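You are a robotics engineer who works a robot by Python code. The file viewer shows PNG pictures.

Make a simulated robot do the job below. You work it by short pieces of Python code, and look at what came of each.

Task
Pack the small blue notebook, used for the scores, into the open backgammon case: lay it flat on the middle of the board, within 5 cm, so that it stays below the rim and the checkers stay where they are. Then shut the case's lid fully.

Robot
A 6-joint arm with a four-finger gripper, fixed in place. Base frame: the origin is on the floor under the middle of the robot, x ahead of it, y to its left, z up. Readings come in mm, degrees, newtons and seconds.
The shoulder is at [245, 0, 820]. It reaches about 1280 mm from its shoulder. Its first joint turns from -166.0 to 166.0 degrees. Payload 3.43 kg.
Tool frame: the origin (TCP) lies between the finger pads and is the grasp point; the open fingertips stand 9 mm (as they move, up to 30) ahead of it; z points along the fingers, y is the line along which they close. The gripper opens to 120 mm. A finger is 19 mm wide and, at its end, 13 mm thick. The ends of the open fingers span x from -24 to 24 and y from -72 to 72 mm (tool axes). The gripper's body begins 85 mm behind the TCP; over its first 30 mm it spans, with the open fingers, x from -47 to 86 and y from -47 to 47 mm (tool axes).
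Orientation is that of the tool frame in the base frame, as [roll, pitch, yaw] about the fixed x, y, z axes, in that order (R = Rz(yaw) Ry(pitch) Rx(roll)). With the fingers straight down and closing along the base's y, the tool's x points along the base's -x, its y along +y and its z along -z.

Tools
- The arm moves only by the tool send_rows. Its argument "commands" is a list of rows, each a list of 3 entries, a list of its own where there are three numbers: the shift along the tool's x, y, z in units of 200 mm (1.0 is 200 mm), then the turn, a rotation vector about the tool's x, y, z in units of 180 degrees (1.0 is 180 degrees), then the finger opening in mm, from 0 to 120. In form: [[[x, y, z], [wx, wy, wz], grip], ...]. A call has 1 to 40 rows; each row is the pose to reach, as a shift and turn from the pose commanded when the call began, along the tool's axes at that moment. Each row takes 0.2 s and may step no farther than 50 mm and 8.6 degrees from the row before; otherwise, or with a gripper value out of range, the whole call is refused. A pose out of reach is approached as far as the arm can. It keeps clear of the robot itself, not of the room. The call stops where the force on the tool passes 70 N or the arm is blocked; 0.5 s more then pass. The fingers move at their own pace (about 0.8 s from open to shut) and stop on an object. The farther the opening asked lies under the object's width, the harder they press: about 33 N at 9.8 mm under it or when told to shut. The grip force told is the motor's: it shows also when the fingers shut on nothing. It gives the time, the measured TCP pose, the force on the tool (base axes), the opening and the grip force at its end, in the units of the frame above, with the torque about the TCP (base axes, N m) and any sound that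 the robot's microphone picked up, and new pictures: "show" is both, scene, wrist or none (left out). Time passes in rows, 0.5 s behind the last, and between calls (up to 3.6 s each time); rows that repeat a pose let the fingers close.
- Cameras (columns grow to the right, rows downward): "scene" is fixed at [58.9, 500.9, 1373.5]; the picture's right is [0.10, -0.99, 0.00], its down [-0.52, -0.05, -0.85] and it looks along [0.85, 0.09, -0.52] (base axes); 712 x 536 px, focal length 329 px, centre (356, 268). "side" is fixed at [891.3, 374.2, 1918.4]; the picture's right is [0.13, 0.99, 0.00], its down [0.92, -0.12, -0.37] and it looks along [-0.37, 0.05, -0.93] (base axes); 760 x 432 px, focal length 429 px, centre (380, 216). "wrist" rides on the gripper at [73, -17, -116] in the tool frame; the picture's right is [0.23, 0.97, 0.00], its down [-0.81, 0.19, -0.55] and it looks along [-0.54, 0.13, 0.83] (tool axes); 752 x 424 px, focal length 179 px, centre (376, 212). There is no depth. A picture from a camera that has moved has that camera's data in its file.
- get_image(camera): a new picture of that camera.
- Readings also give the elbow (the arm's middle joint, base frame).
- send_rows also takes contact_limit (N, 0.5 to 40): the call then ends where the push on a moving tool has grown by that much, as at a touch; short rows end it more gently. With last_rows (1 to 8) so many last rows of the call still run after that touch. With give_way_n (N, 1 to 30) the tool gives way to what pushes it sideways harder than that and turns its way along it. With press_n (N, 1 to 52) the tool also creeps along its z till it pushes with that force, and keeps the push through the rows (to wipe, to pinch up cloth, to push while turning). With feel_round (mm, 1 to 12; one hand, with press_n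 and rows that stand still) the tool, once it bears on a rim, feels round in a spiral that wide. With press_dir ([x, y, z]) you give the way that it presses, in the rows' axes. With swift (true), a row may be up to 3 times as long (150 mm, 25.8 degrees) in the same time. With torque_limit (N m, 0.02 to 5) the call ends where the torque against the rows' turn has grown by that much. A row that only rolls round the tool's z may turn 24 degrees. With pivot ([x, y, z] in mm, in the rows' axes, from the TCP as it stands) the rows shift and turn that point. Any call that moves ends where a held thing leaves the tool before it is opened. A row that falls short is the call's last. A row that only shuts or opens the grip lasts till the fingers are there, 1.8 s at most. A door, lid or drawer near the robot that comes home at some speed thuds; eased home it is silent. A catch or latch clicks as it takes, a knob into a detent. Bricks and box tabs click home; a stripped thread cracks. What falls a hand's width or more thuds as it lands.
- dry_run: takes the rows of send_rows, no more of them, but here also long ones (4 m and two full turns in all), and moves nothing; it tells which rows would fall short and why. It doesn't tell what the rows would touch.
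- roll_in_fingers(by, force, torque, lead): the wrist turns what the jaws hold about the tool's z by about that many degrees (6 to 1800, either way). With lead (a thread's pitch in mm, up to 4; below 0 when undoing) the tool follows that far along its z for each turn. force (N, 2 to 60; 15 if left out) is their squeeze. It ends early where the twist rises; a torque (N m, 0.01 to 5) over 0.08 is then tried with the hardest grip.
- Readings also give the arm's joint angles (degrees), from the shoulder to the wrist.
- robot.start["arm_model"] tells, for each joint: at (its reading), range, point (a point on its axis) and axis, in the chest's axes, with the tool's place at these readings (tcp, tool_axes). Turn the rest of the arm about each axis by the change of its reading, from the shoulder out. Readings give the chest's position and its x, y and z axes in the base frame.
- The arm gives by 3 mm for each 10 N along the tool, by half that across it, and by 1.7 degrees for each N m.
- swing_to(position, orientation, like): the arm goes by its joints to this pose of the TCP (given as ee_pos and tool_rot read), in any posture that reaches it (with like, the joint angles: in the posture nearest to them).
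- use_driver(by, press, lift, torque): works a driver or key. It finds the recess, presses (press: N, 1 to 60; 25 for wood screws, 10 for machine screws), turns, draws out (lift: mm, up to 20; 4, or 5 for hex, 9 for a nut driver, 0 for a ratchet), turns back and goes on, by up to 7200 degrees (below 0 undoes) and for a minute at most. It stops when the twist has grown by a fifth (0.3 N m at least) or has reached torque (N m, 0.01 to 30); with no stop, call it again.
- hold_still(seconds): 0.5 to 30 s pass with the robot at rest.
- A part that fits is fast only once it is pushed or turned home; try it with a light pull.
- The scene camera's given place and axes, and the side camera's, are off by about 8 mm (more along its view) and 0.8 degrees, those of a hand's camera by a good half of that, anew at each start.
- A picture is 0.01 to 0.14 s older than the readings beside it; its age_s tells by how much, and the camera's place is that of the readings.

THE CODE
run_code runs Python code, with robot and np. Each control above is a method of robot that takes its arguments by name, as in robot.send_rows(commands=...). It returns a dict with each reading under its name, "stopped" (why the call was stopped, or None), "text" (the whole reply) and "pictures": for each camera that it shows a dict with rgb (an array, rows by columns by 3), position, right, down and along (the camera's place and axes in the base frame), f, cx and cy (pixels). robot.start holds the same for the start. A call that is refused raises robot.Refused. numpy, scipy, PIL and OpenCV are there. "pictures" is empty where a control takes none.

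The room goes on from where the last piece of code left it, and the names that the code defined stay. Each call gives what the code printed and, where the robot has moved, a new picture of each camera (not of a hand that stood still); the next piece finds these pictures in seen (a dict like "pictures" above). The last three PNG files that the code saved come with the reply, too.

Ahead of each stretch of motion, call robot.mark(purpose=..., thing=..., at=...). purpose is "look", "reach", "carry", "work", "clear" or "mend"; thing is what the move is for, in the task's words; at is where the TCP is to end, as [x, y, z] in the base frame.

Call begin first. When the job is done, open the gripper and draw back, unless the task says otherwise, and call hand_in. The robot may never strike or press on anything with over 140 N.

Request:
begin()

```text
The code runs in /workdir/runs/start0.
clock: 0.0
ee_pos: [248.7, 474.8, 1241.4]
tool_rot: [179.9, -0.1, -180.0]
contact_force: [0.0, 0.6, 0.1]
torque: [-0.02, -0.01, 0.01]
opening: 119.7
grip_force: 0.2
joint angles: [-91.8, -3.8, 0.0, 67.3, -0.7, 89.9, 91.8]
elbow: [246.3, -32.5, 1316.5]
chest position: [255.5, 0.5, 816.5]
chest axes: [[0.9999, -0.0002, -0.0132], [0.0002, 1.0, 0.0], [0.0132, 0.0, 0.9999]]
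at 0 s; pictures: scene, wrist, side
```

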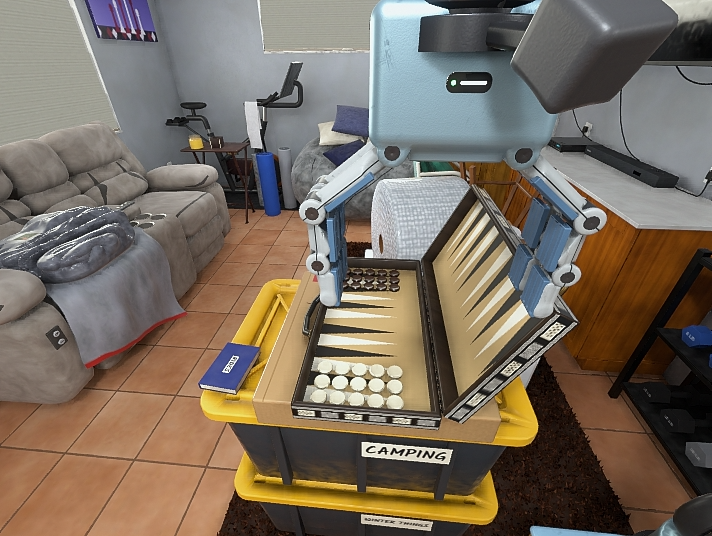

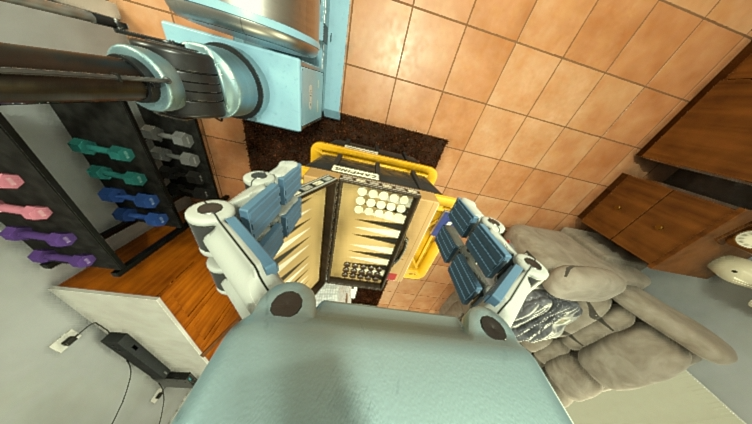

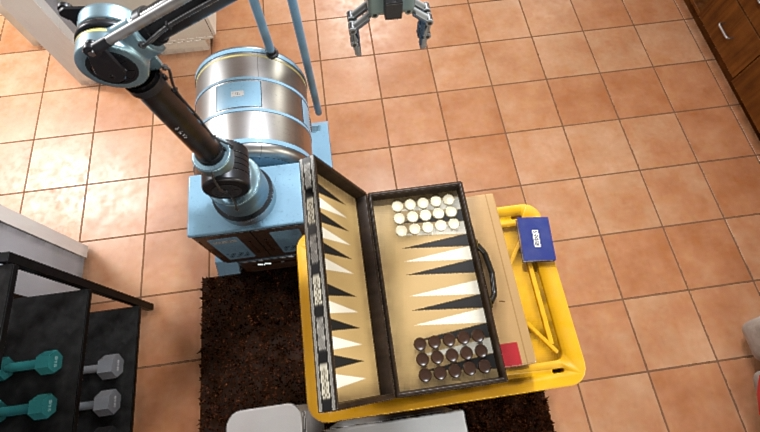

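```python
import numpy as np, cv2
from PIL import Image
print(robot.start.keys())
print(robot.start['arm_model'])
P=robot.start['pictures']
for k,v in P.items():
    print(k,{a:(b if a!='rgb' else b.shape) for a,b in v.items()})
def crop(p,x0,y0,x1,y1,s,name):
    im=Image.fromarray(p['rgb'][y0:y1,x0:x1]).resize(((x1-x0)*s,(y1-y0)*s),Image.BICUBIC); im.save(name)
crop(P['scene'],180,170,600,470,3,'a.png')
crop(P['side'],280,140,610,432,4,'b.png')
crop(P['wrist'],270,130,490,320,5,'c.png')
```

```text
dict_keys(['stopped', 'text', 'clock', 'ee_pos', 'tool_rot', 'contact_force', 'torque', 'opening', 'grip_force', 'joint angles', 'elbow', 'chest position', 'chest axes', 'pictures', 'arm_model'])
{'at': [-91.81, -3.84, 0.0, 67.28, -0.67, 89.89, 91.8], 'range': [[-164.0, 164.0], [-52.0, 84.0], [0.0, 0.0], [28.0, 167.0], [-164.0, 164.0], [-115.0, 115.0], [-172.0, 172.0]], 'point': [[-8.7, 0.0, -156.6], [-10.9, 0.0, 3.4], [-12.5, -10.0, 152.5], [-16.4, -33.4, 500.4], [-31.5, 373.9, 670.9], [-34.7, 473.8, 670.9], [-33.0, 474.0, 605.9]], 'axis': [[0.0132, 0.0, -0.9999], [0.0, 0.0, 0.0], [0.0, 0.0, 0.0], [0.0, 0.0, 0.0], [-0.0316, 0.9995, -0.0004], [-0.9992, -0.0316, -0.0249], [0.0248, 0.0024, -0.9997]], 'slides': [False, False, False, False, False, False, False], 'tcp': [-28.6, 474.4, 428.0], 'tool_axes': [[-0.9997, -0.0001, -0.0248], [-0.0002, 1.0, 0.0024], [0.0248, 0.0024, -0.9997]]}
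scene {'position': array([  58.9,  500.9, 1373.5]), 'right': array([ 0.1023, -0.9947,  0.    ]), 'down': array([-0.5188, -0.0534, -0.8532]), 'along': array([ 0.8487,  0.0873, -0.5216]), 'f': 329.2, 'cx': 356.0, 'cy': 268.0, 'age_s': 0.089, 'rgb': (536, 712, 3)}
wrist {'position': array([ 176.7,  458.1, 1357.3]), 'right': array([-0.2305,  0.973 ,  0.0029]), 'down': array([0.8109, 0.1903, 0.5534]), 'along': array([ 0.538 ,  0.1299, -0.833 ]), 'f': 179.4, 'cx': 376.0, 'cy': 212.0, 'age_s': 0.027, 'rgb': (424, 752, 3)}
side {'position': array([ 891.3,  374.2, 1918.4]), 'right': array([0.1308, 0.9914, 0.    ]), 'down': array([ 0.9211, -0.1215, -0.3698]), 'along': array([-0.3666,  0.0484, -0.9291]), 'f': 429.0, 'cx': 380.0, 'cy': 216.0, 'age_s': 0.063, 'rgb': (432, 760, 3)}
at 0 s; pictures: a.png, b.png, c.png
```

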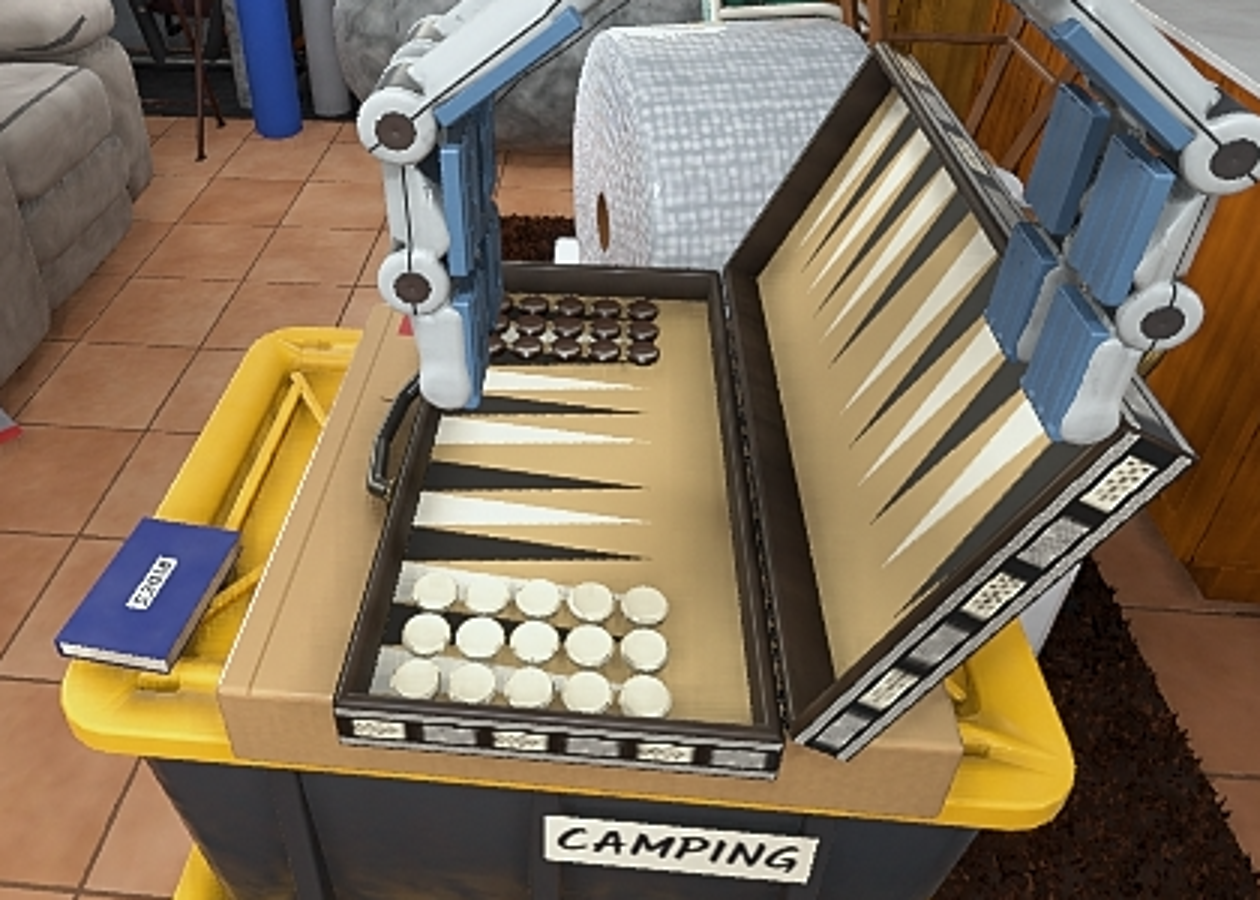

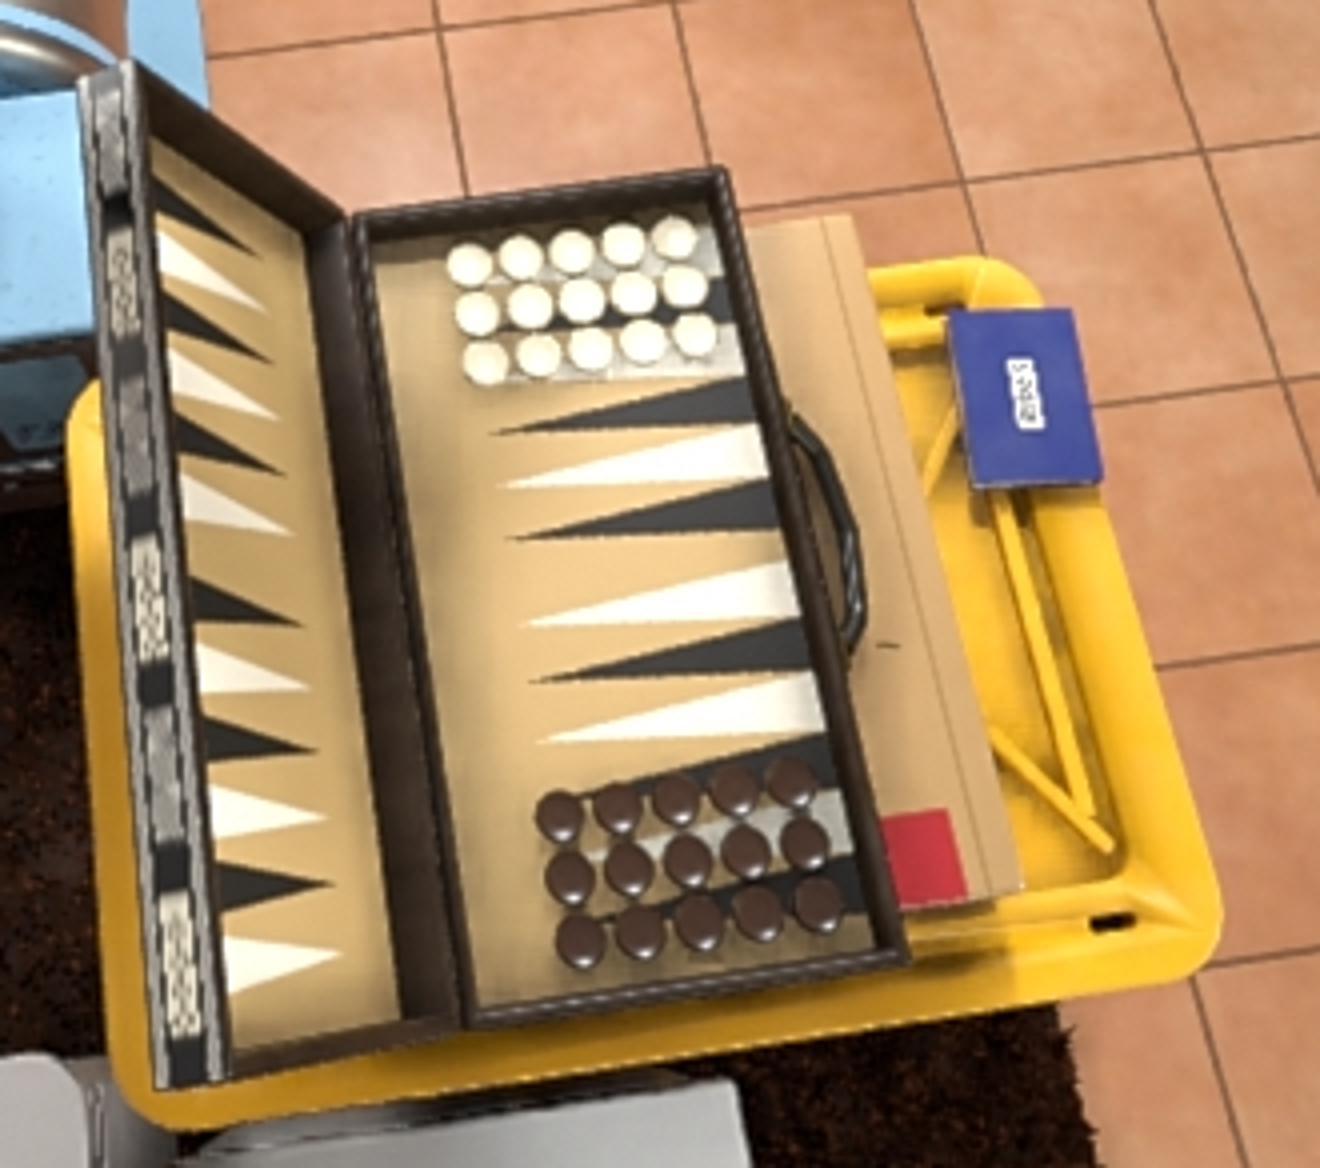

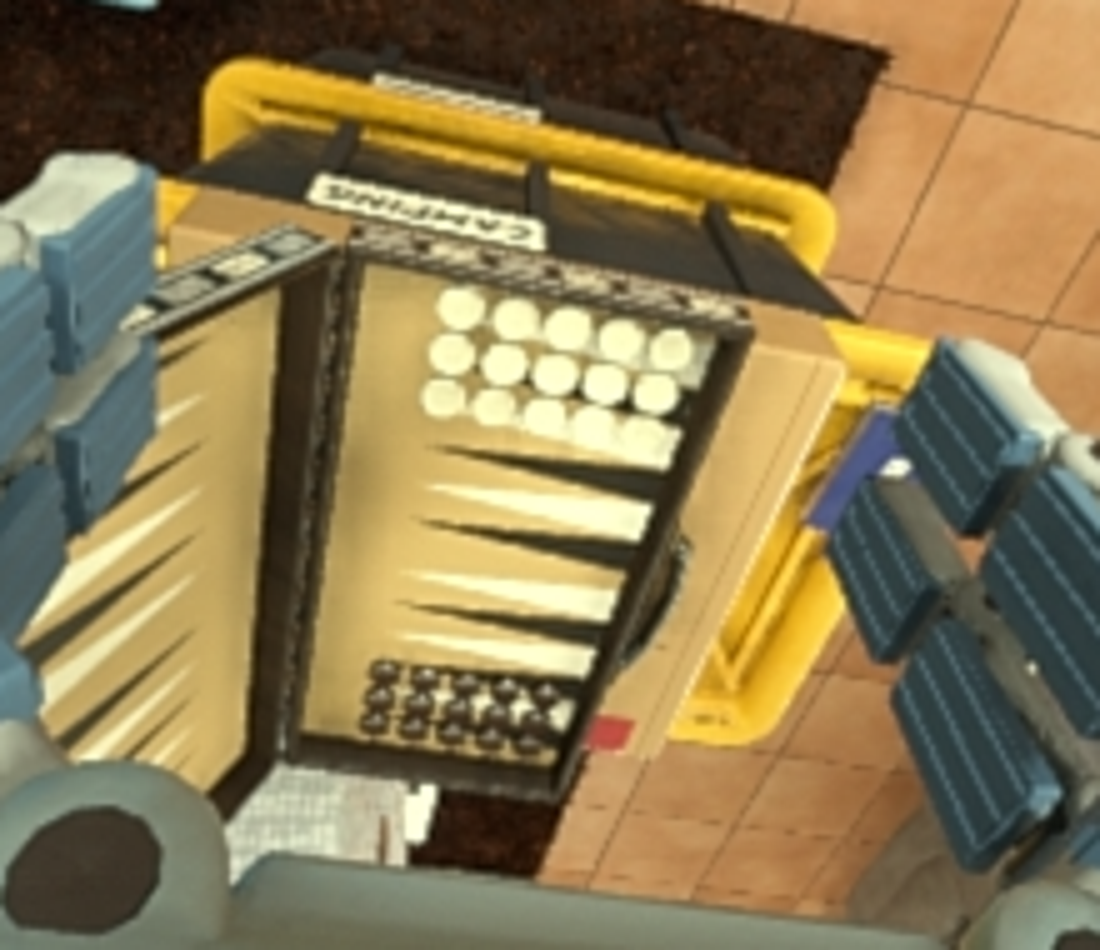

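```python
def avg(cam,n=6):
    ims=[];
    for i in range(n):
        r=robot.get_image(camera=cam)
        p=r['pictures'][cam]; ims.append(p['rgb'].astype(float))
    p=dict(p); p['rgb']=np.clip(np.mean(ims,0),0,255).astype(np.uint8)
    return p
A={c:avg(c) for c in ['scene','side','wrist']}
from PIL import ImageDraw
def crop(p,x0,y0,x1,y1,s,name,grid=10,pts=None,gam=1.0):
    a=p['rgb'][y0:y1,x0:x1]
    if gam!=1: a=(255*(a/255.)**gam).astype(np.uint8)
    im=Image.fromarray(a).resize(((x1-x0)*s,(y1-y0)*s),Image.BICUBIC)
    d=ImageDraw.Draw(im)
    if grid:
        for x in range((x0//grid+1)*grid,x1,grid):
            d.line([((x-x0)*s,0),((x-x0)*s,8)],fill=(0,255,0)); d.text(((x-x0)*s+2,8),str(x),fill=(0,255,0))
        for y in range((y0//grid+1)*grid,y1,grid):
            d.line([(0,(y-y0)*s),(8,(y-y0)*s)],fill=(0,255,0)); d.text((10,(y-y0)*s-4),str(y),fill=(0,255,0))
    if pts is not None:
        for u,v in pts:
            X,Y=(u-x0)*s,(v-y0)*s
            d.line([(X-5,Y),(X+5,Y)],fill=(255,0,0)); d.line([(X,Y-5),(X,Y+5)],fill=(255,0,0))
    im.save(name)
crop(A['scene'],190,330,280,410,12,'a.png')
crop(A['side'],500,200,580,280,12,'b.png')
crop(A['scene'],280,380,470,440,7,'c.png')
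```

```text
at 0 s; pictures: a.png, b.png, c.png
```

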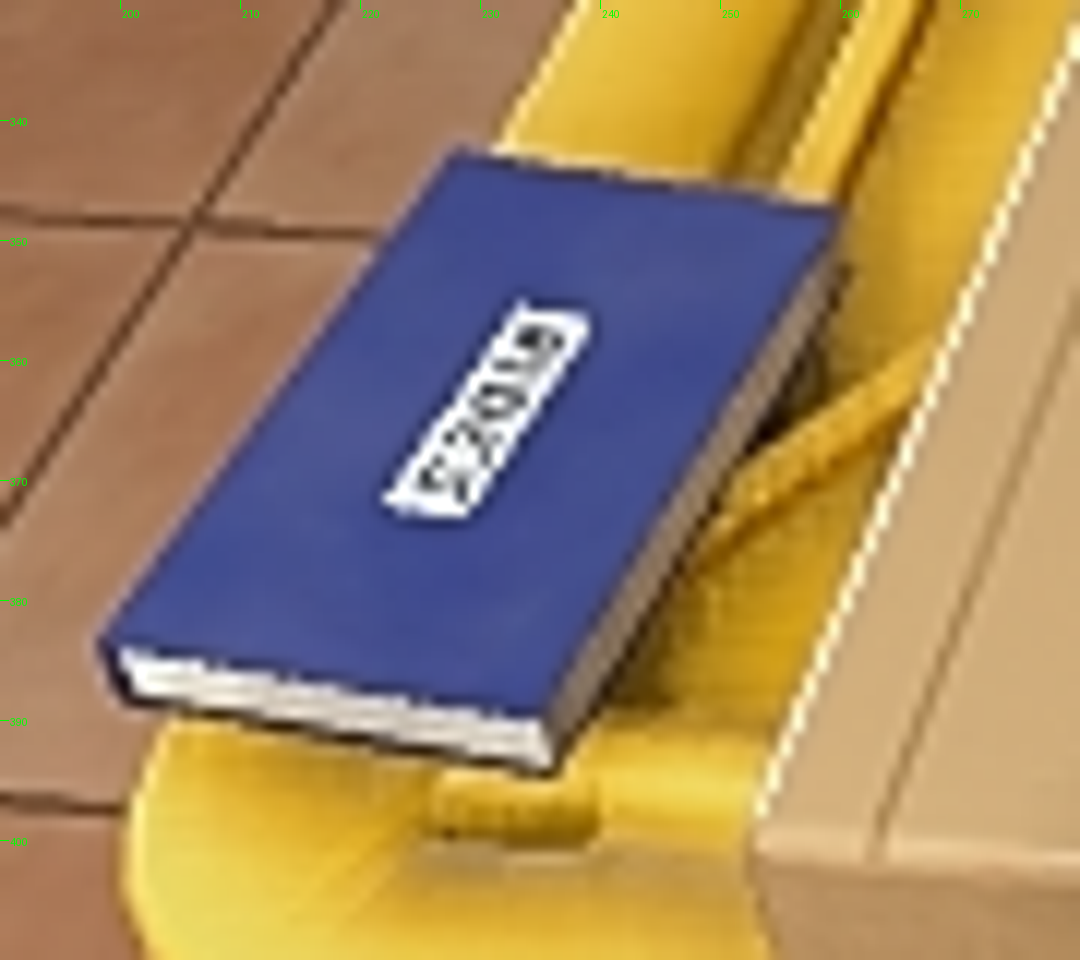

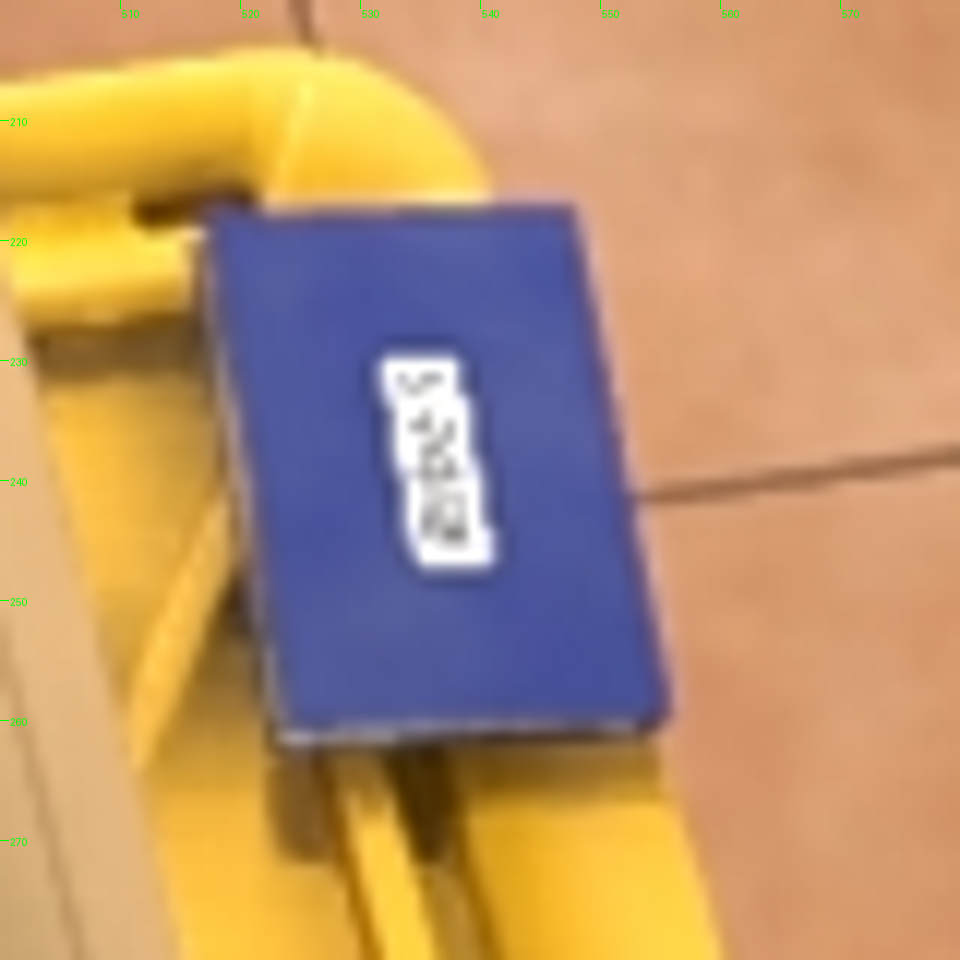

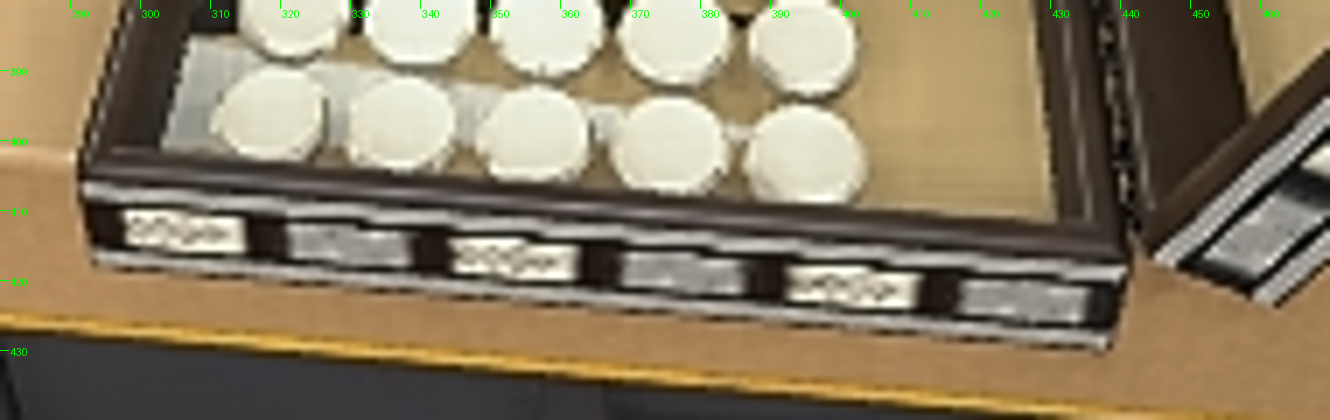

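```python
crop(A['scene'],400,170,600,350,6,'a.png',gam=0.7)
crop(A['side'],290,145,480,260,7,'b.png',gam=0.7)
crop(A['side'],300,320,530,430,6,'c.png',gam=0.7)
```

```text
at 0 s; pictures: a.png, b.png, c.png
```

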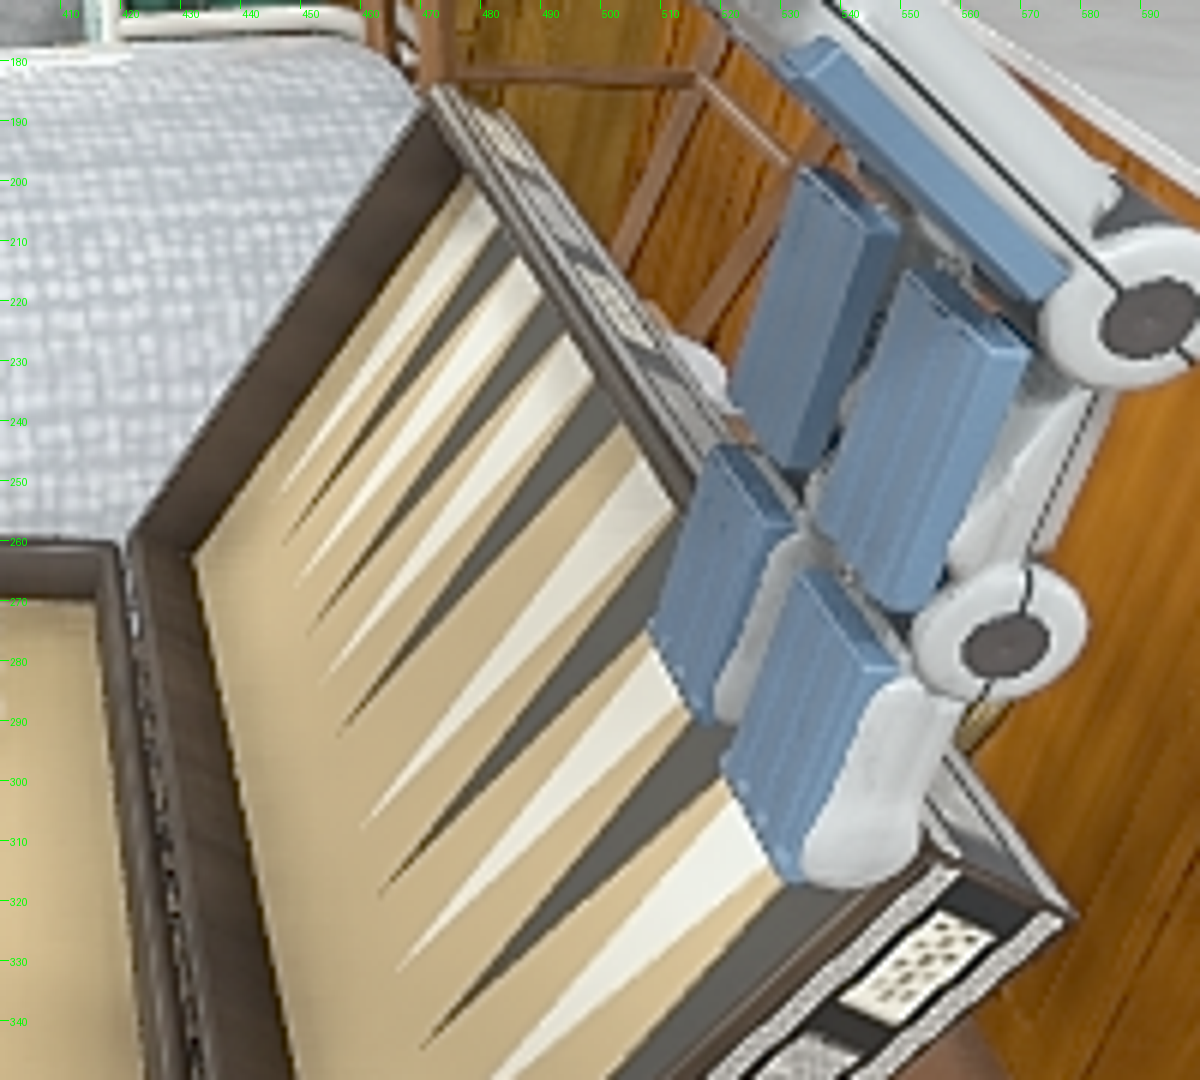

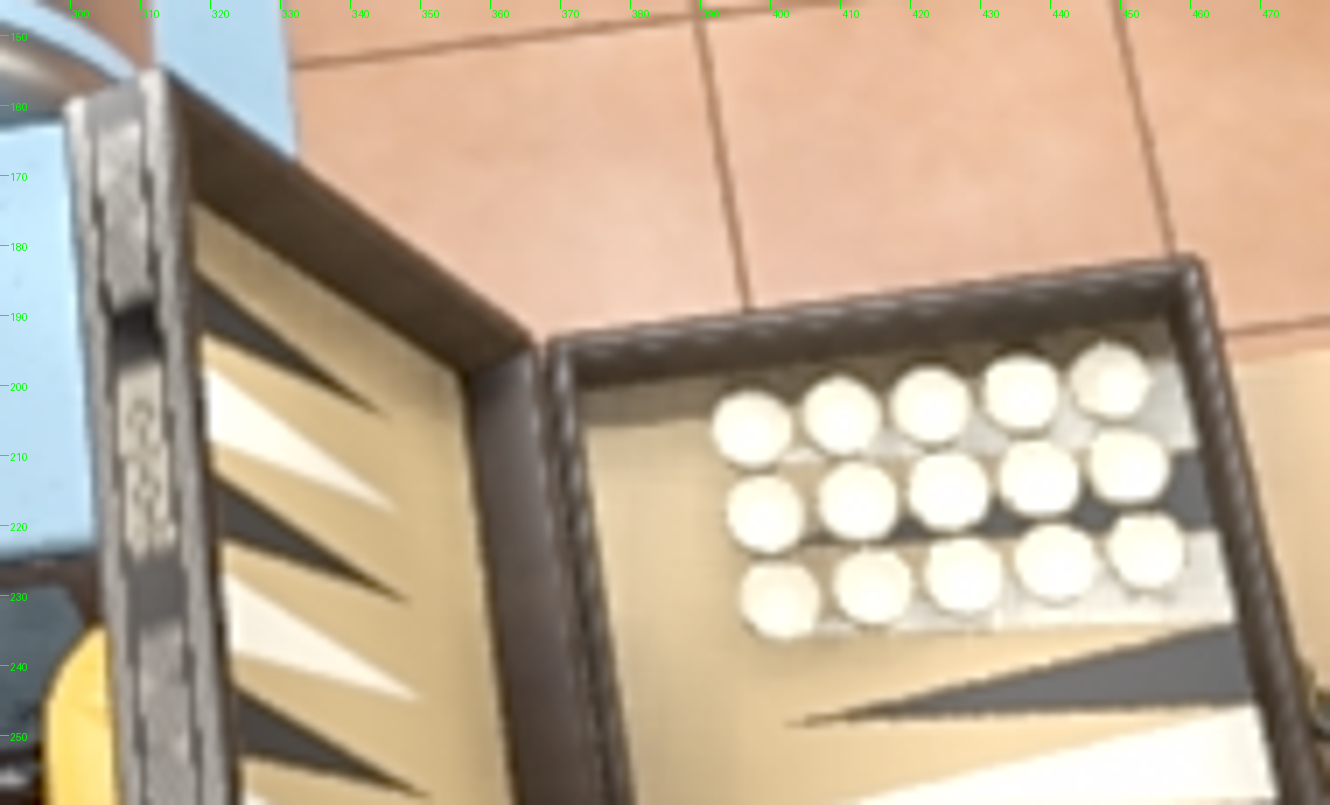

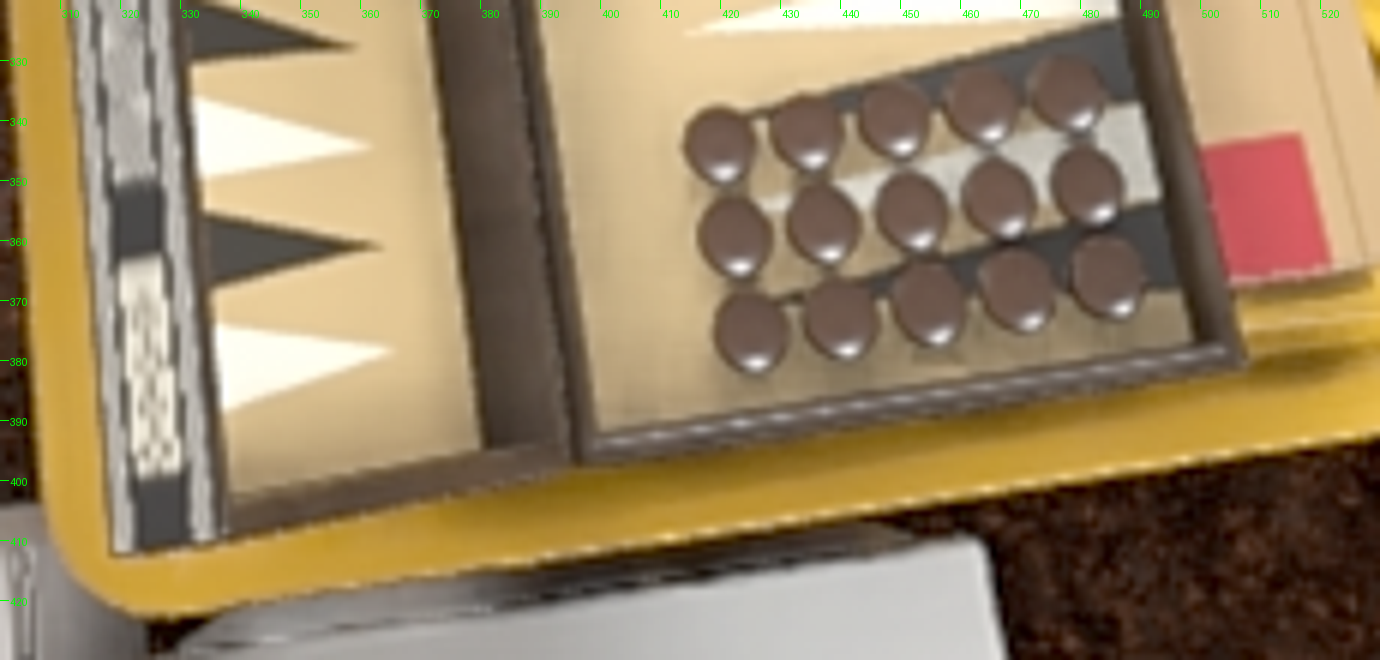

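```python
def ray(p,u,v):
    d=p['along']+p['right']*(u-p['cx'])/p['f']+p['down']*(v-p['cy'])/p['f']; return d/np.linalg.norm(d)
def proj(p,X):
    X=np.atleast_2d(X)-p['position']; z=X@p['along']
    return np.c_[p['cx']+p['f']*(X@p['right'])/z,p['cy']+p['f']*(X@p['down'])/z]
def tri(obs):
    M=np.zeros((3,3));b=np.zeros(3)
    for p,(u,v) in obs:
        d=ray(p,u,v);Q=np.eye(3)-np.outer(d,d);M+=Q;b+=Q@p['position']
    X=np.linalg.solve(M,b)
    return X,[np.round(proj(p,X)[0]-uv,1) for p,uv in obs]
def onz(p,u,v,z):
    d=ray(p,u,v); return p['position']+d*(z-p['position'][2])/d[2]
np.set_printoptions(precision=1,suppress=True,linewidth=150)
C={
'nb_nl':((198.0,383.3),(547.8,217.0)),
'nb_nr':((234.8,389.6),(517.0,217.3)),
'nb_fr':((260.0,347.3),(523.6,260.5)),
'nb_fl':((227.8,342.3),(555.8,259.5)),
'c_nl':((291.3,404.5),(461.3,181.3)),
'c_nr':((441,416.5),(368,193.3)),
'c_fr':((420.3,260),(395.8,397.5)),
'l_ni':((556.5,312.5),(313.7,154.5)),
'l_no':((579.3,322.3),(299,159.5)),
'l_fi':((471.5,184.3),(337.5,410)),
'l_fo':((484,188.5),(318.5,412.3)),
'w11':((318.3,396.2),(448.6,199.3)),
'w15':((395,402),(397.3,206.1)),
}
for k,(a,b) in C.items():
    print(k,*tri([(A['scene'],a),(A['side'],b)]))
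crop(A['scene'],290,250,450,420,7,'a.png',gam=0.8)
crop(A['side'],370,180,520,400,5,'b.png',gam=0.8)
crop(A['wrist'],310,160,460,300,8,'c.png',gam=1.0)
```

```text
nb_nl [508.6 903.4 777.7] [array([-2.3, -0.6]), array([-1.7,  0.8])]
nb_nr [498.8 814.3 780.7] [array([-2.5, -0.6]), array([-1.9,  0.7])]
nb_fr [624.9 802.1 781.4] [array([-1.6, -0.4]), array([-1.4,  0.5])]
nb_fl [634.  889.8 781.1] [array([-1.8, -0.5]), array([-1.6,  0.6])]
c_nl [409.  654.5 875.1] [array([-2.8, -0.7]), array([-1.8,  0.5])]
c_nr [410.5 400.1 877.5] [array([-3.2, -0.7]), array([-1.9, -0.2])]
c_fr [917.3 402.  886.1] [array([-1.4, -0.2]), array([-1.8, -0. ])]
l_ni [ 408.7  288.3 1108.3] [array([-5.1, -0.2]), array([-2.4, -0.9])]
l_no [ 409.2  255.2 1094.6] [array([-4.3, -0.1]), array([-2. , -0.8])]
l_fi [ 917.7  294.5 1116. ] [array([-1.3,  0. ]), array([-1.8, -0.2])]
l_fo [ 917.4  261.1 1106.1] [array([-1.2,  0. ]), array([-1.6, -0.2])]
w11 [447.1 615.9 852.6] [array([-2.5, -0.6]), array([-1.8,  0.4])]
w15 [448.3 474.6 853.8] [array([-2.8, -0.6]), array([-1.9,  0. ])]
at 0 s; pictures: a.png, b.png, c.png
```

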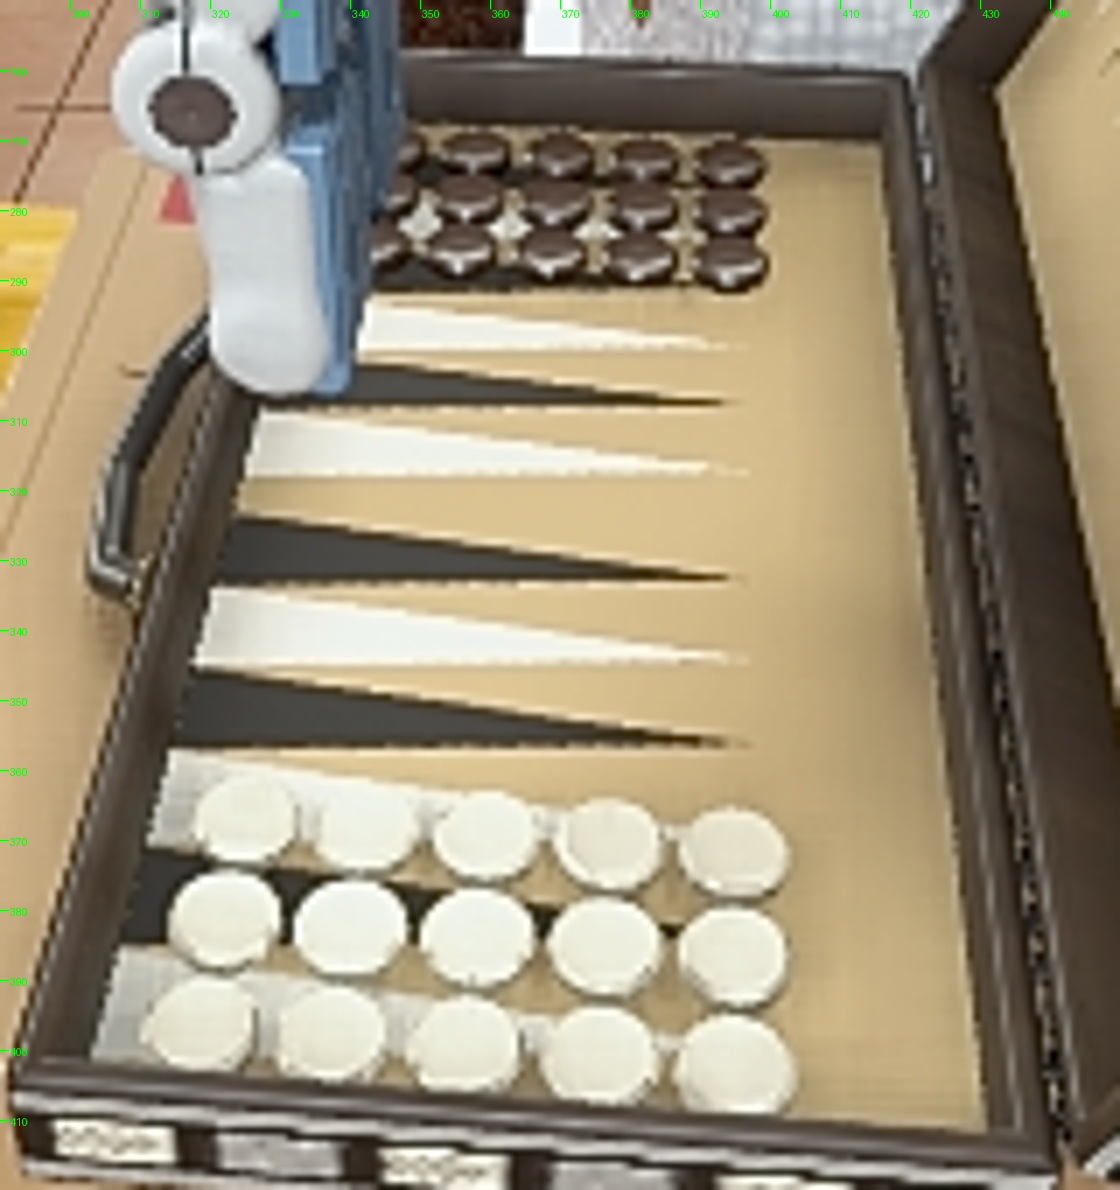

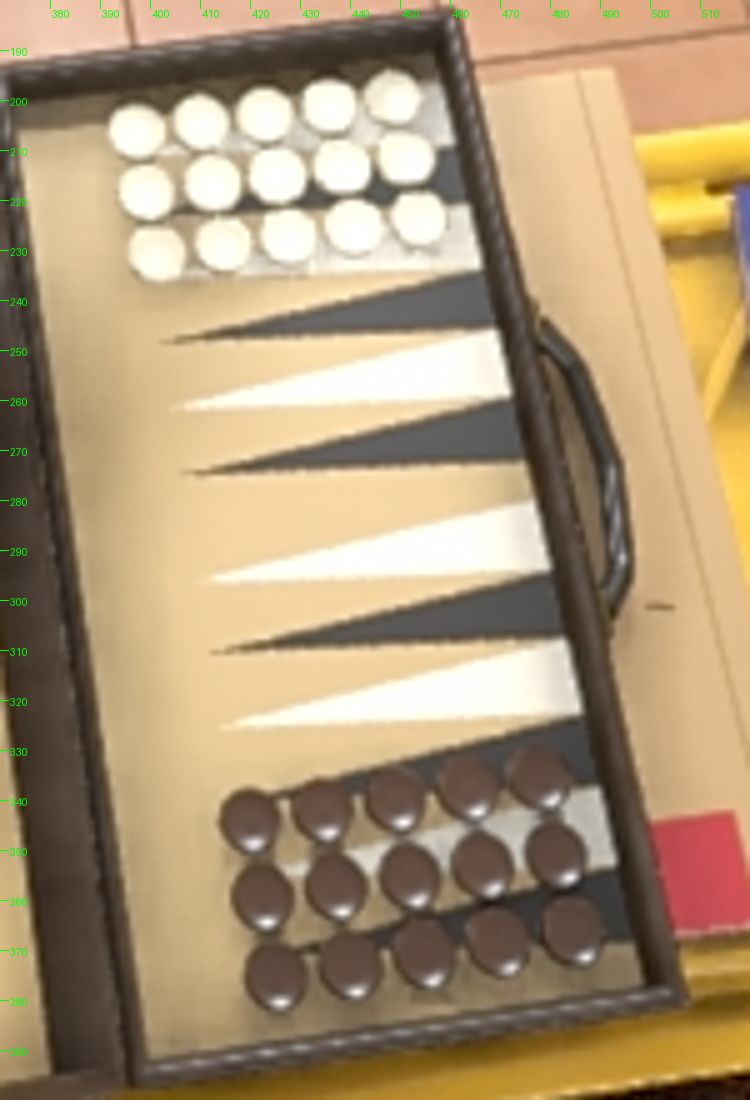

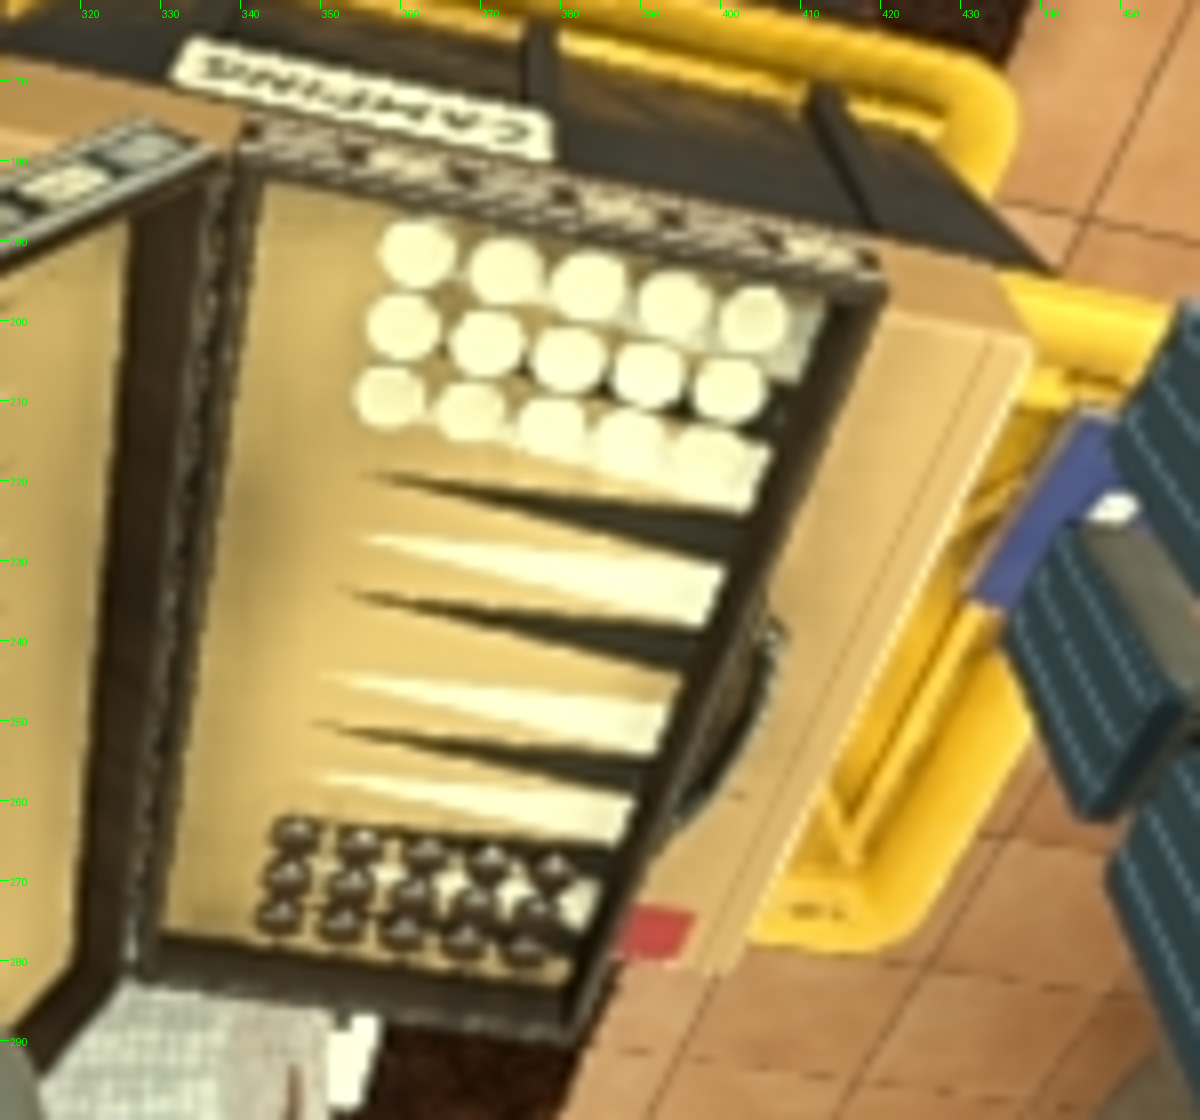

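```python
from scipy.optimize import least_squares
from scipy.spatial.transform import Rotation as Rot
sc=lambda x,y:(290+x/7,250+y/7); sd=lambda x,y:(370+x/5,180+y/5); wr=lambda x,y:(310+x/8,160+y/8)
OBS={}
def add(n,cam,uv,s=0.4): OBS.setdefault(n,[]).append((cam,np.array(uv,float),s))
Ws=[(198,1024),(330,1034),(463,1043),(598,1053),(735,1063),(224,915),(350,924),(477,933),(606,941),(734,951),(245,817),(366,824),(486,832),(608,840),(734,849)]
Wd=[(393,97),(329,105),(265,114),(201,122),(137,131),(406,158),(342,166),(277,175),(213,183),(147,192),(418,218),(353,227),(288,236),(223,244),(157,254)]
Ww=[(754,319),(674,303),(589,287),(505,271),(417,254),(729,389),(648,374),(569,359),(487,343),(402,327),None,(630,442),(552,426),(471,412),(389,397)]
for i in range(15):
    add(f'W{i}','scene',sc(Ws[i][0],Ws[i][1]+3)); add(f'W{i}','side',sd(*Wd[i]))
    if Ww[i]: add(f'W{i}','wrist',wr(*Ww[i]))
Ds=[(729,265),(639,260),(551,255),(461,250),None,(730,214),(643,210),(555,204),(468,200),None,(729,164),(645,161),(562,156),(476,153),None]
Dd=[(250,819),(323,809),(396,798),(468,787),(540,777),(262,896),(336,885),(409,874),(482,863),(555,852),(276,975),(351,964),(424,952),(497,941),(572,930)]
Dw=[(297,834),(360,843),(425,852),(490,861),(552,869),(286,875),(351,884),(414,893),(477,902),(539,911),(280,915),(341,923),(403,930),(464,938),(524,947)]
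for i in range(15):
    if Ds[i]: add(f'D{i}','scene',sc(*Ds[i]))
    add(f'D{i}','side',sd(*Dd[i])); add(f'D{i}','wrist',wr(*Dw[i]))
for k,(a,b) in C.items():
    if k[0]!='w': add(k,'scene',a,0.6); add(k,'side',b,0.6)
add('c_nl','wrist',wr(888,290),0.8); add('c_fl','wrist',wr(572,1043),0.8); add('c_fl','side',(507.6,381),0.6)
add('nb_fr','wrist',wr(968,598),0.6)
add('B0','scene',sc(192,664));add('B0','side',sd(495,329));add('B0','wrist',wr(724,568),0.6)
add('B1','scene',sc(212,589));add('B1','side',sd(511,396));add('B1','wrist',wr(704,625),0.6)
add('B2','scene',sc(246,475));add('B2','side',sd(534,501))
add('B3','scene',sc(261,412));add('B3','side',sd(550,570));add('B3','wrist',wr(657,752),0.6)
CAM=dict(A)
PRI={'scene':(6,0.6),'side':(6,0.6),'wrist':(3.5,0.35)}
def adj(p,d):
    R=Rot.from_rotvec(np.radians(d[3:6])).as_matrix()
    B=np.c_[p['right'],p['down'],p['along']]; B2=B@R
    q=dict(p); q['position']=p['position']+B@d[:3]; q['right'],q['down'],q['along']=B2.T; return q
def BA(groups,verbose=True):
    names=list(OBS); X0=np.array([tri([(CAM[c],uv) for c,uv,s in OBS[n]])[0] for n in names]); ix={n:i for i,n in enumerate(names)}
    base=['scene','side','wrist']
    def cams(x): return {c:adj(CAM[c],x[6*base.index(c.split('_')[0]):][:6]) for c in CAM}
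    def f(x):
        K=cams(x); X=x[18:].reshape(-1,3); r=[]
        for i,c in enumerate(base):
            r+=list(x[6*i:6*i+3]/(PRI[c][0]*np.array([1,1,1.5])))+list(x[6*i+3:6*i+6]/PRI[c][1])
        for n in names:
            for c,uv,s in OBS[n]: r+=list((proj(K[c],X[ix[n]])[0]-uv)/s)
        for g,s in groups:
            z=X[[ix[n] for n in g],2]; r+=list((z-z.mean())/s)
        return np.array(r)
    s=least_squares(f,np.r_[np.zeros(18),X0.ravel()],loss='soft_l1')
    cov=np.linalg.inv(s.jac.T@s.jac); sdv=np.sqrt(np.diag(cov))
    X=s.x[18:].reshape(-1,3)
    if verbose:
        print(np.round(s.x[:18].reshape(3,6),2).tolist(),'rms',np.sqrt(np.mean(s.fun**2)))
        for n in names: print(n,X[ix[n]],sdv[18:].reshape(-1,3)[ix[n]])
    return cams(s.x),{n:X[ix[n]] for n in names}
G=[([f'W{i}' for i in range(15)]+[f'D{i}' for i in range(15)],0.7),(['c_nl','c_nr','c_fr','c_fl'],0.5),(['l_ni','l_fi'],0.5),(['l_no','l_fo'],0.5),(['B0','B1','B2','B3'],0.3),(['nb_nl','nb_nr','nb_fl','nb_fr'],1.5)]
K,X=BA(G)
```

```text
[[-2.36, -2.18, 6.19, -0.62, -0.19, 0.48], [1.14, 1.07, 1.04, -0.08, -0.26, 0.01], [-0.89, -1.28, -2.21, -0.71, -0.18, -0.06]] rms 0.35399658496547826
W0 [446.8 617.5 845.4] [4.7 4.5 8.6]
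W1 [447.  582.3 845.5] [4.6 4.3 8.6]
W2 [447.7 546.9 845.4] [4.6 4.2 8.6]
W3 [448.  511.6 845.5] [4.6 4.  8.6]
W4 [448.5 475.9 845.4] [4.5 4.  8.6]
W5 [482.5 617.6 845.2] [4.8 4.5 8.6]
W6 [482.8 582.2 845.3] [4.8 4.3 8.6]
W7 [483.2 546.9 845.2] [4.8 4.2 8.6]
W8 [483.6 511.6 845.4] [4.8 4.1 8.6]
W9 [483.9 476.2 845.3] [4.7 4.  8.6]
W10 [517.4 617.8 845.2] [5.1 4.6 8.6]
W11 [518.1 582.6 845.3] [5.  4.4 8.6]
W12 [518.4 547.5 845.2] [5.  4.2 8.6]
W13 [518.7 512.3 845.3] [5.  4.1 8.6]
W14 [519.3 476.4 845.2] [4.9 4.1 8.6]
D0 [810.1 478.4 845.1] [7.3 4.7 8.6]
D1 [810.1 513.7 845.1] [7.3 4.7 8.6]
D2 [809.7 549.1 845.2] [7.3 4.8 8.6]
D3 [809.3 584.8 845.3] [7.3 5.  8.6]
D4 [809.1 620.4 845.1] [7.3 5.2 8.6]
D5 [845.6 478.1 845.1] [7.6 4.8 8.6]
D6 [845.3 513.7 845.1] [7.6 4.8 8.6]
D7 [845.  549.3 845.3] [7.6 4.9 8.6]
D8 [844.6 584.9 845.3] [7.7 5.1 8.6]
D9 [844.2 620.4 845.3] [7.7 5.3 8.6]
D10 [881.4 478.8 845.3] [8.  4.9 8.6]
D11 [881.1 514.2 845.3] [8.  4.9 8.6]
D12 [880.4 549.3 845.4] [8.  5.  8.6]
D13 [879.9 584.8 845.3] [8.  5.2 8.6]
D14 [879.6 620.6 845.2] [8.  5.4 8.6]
nb_nl [507.6 904.3 774.5] [5.7 7.1 9.8]
nb_nr [498.3 816.  775.2] [5.5 6.2 9.8]
nb_fr [624.2 804.4 774.9] [6.3 6.3 9.7]
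nb_fl [633.3 891.7 775. ] [6.5 7.1 9.8]
c_nl [408.7 655.6 871.1] [4.6 4.7 8.4]
c_nr [410.4 401.1 871.1] [4.4 4.  8.4]
c_fr [920.  403.  871.2] [8.3 5.  8.5]
l_ni [ 409.8  288.1 1102.8] [4.2 4.  6.1]
l_no [ 410.3  255.7 1089.1] [4.2 4.1 6.2]
l_fi [ 920.5  294.2 1102.8] [7.6 4.8 6.1]
l_fo [ 920.5  259.7 1089.4] [7.7 5.1 6.2]
c_fl [918.6 659.7 871.2] [8.5 5.8 8.5]
B0 [582.5 647.2 839.3] [5.5 4.8 8.6]
B1 [618.4 647.9 839.2] [5.8 4.9 8.6]
B2 [674.8 647.2 839.3] [6.2 5.  8.6]
B3 [710.2 648.2 839.3] [6.5 5.1 8.6]
at 0 s; pictures: none, as the robot has not moved
```

```python
el=np.array(robot.start['elbow']); sh=np.array([245,0,820.])
pts=[el,sh,el+[40,0,0],el+[80,0,0],el-[40,0,0],(el+sh)/2]
print(proj(K['side'],pts)); print(proj(K['wrist'],pts))
crop(A['side'],40,0,340,240,4,'a.png',grid=20,pts=proj(K['side'],pts),gam=0.8)
crop(A['wrist'],0,0,360,180,4,'b.png',grid=20,pts=proj(K['wrist'],pts+[sh+[40,0,0],(el+sh)/2+[40,0,0]]),gam=0.8)
crop(A['scene'],280,0,700,330,3,'c.png',grid=20)
def Rm(rpy): return Rot.from_euler('xyz',rpy,degrees=True).as_matrix()
p0=np.array(robot.start['ee_pos']);R0=Rm(robot.start['tool_rot'])
r=robot.dry_run(commands=[[list(R0.T@(np.array([566,854,790])-p0)/200),[0,0,0],120]])
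print(r['text'])
```

```text
[[111.9  36.9]
 [223.9 165.4]
 [109.7  54.2]
 [107.4  72.2]
 [114.1  20.2]
 [180.8 115.9]]
[[-7879.8  -775.1]
 [  181.3    70.9]
 [-2380.6    65.1]
 [-1302.7   229.8]
 [ 8086.   1664.3]
 [  -17.     50.1]]
every row is in reach
at 0 s; pictures: scene, wrist, side, a.png, b.png, c.png
```

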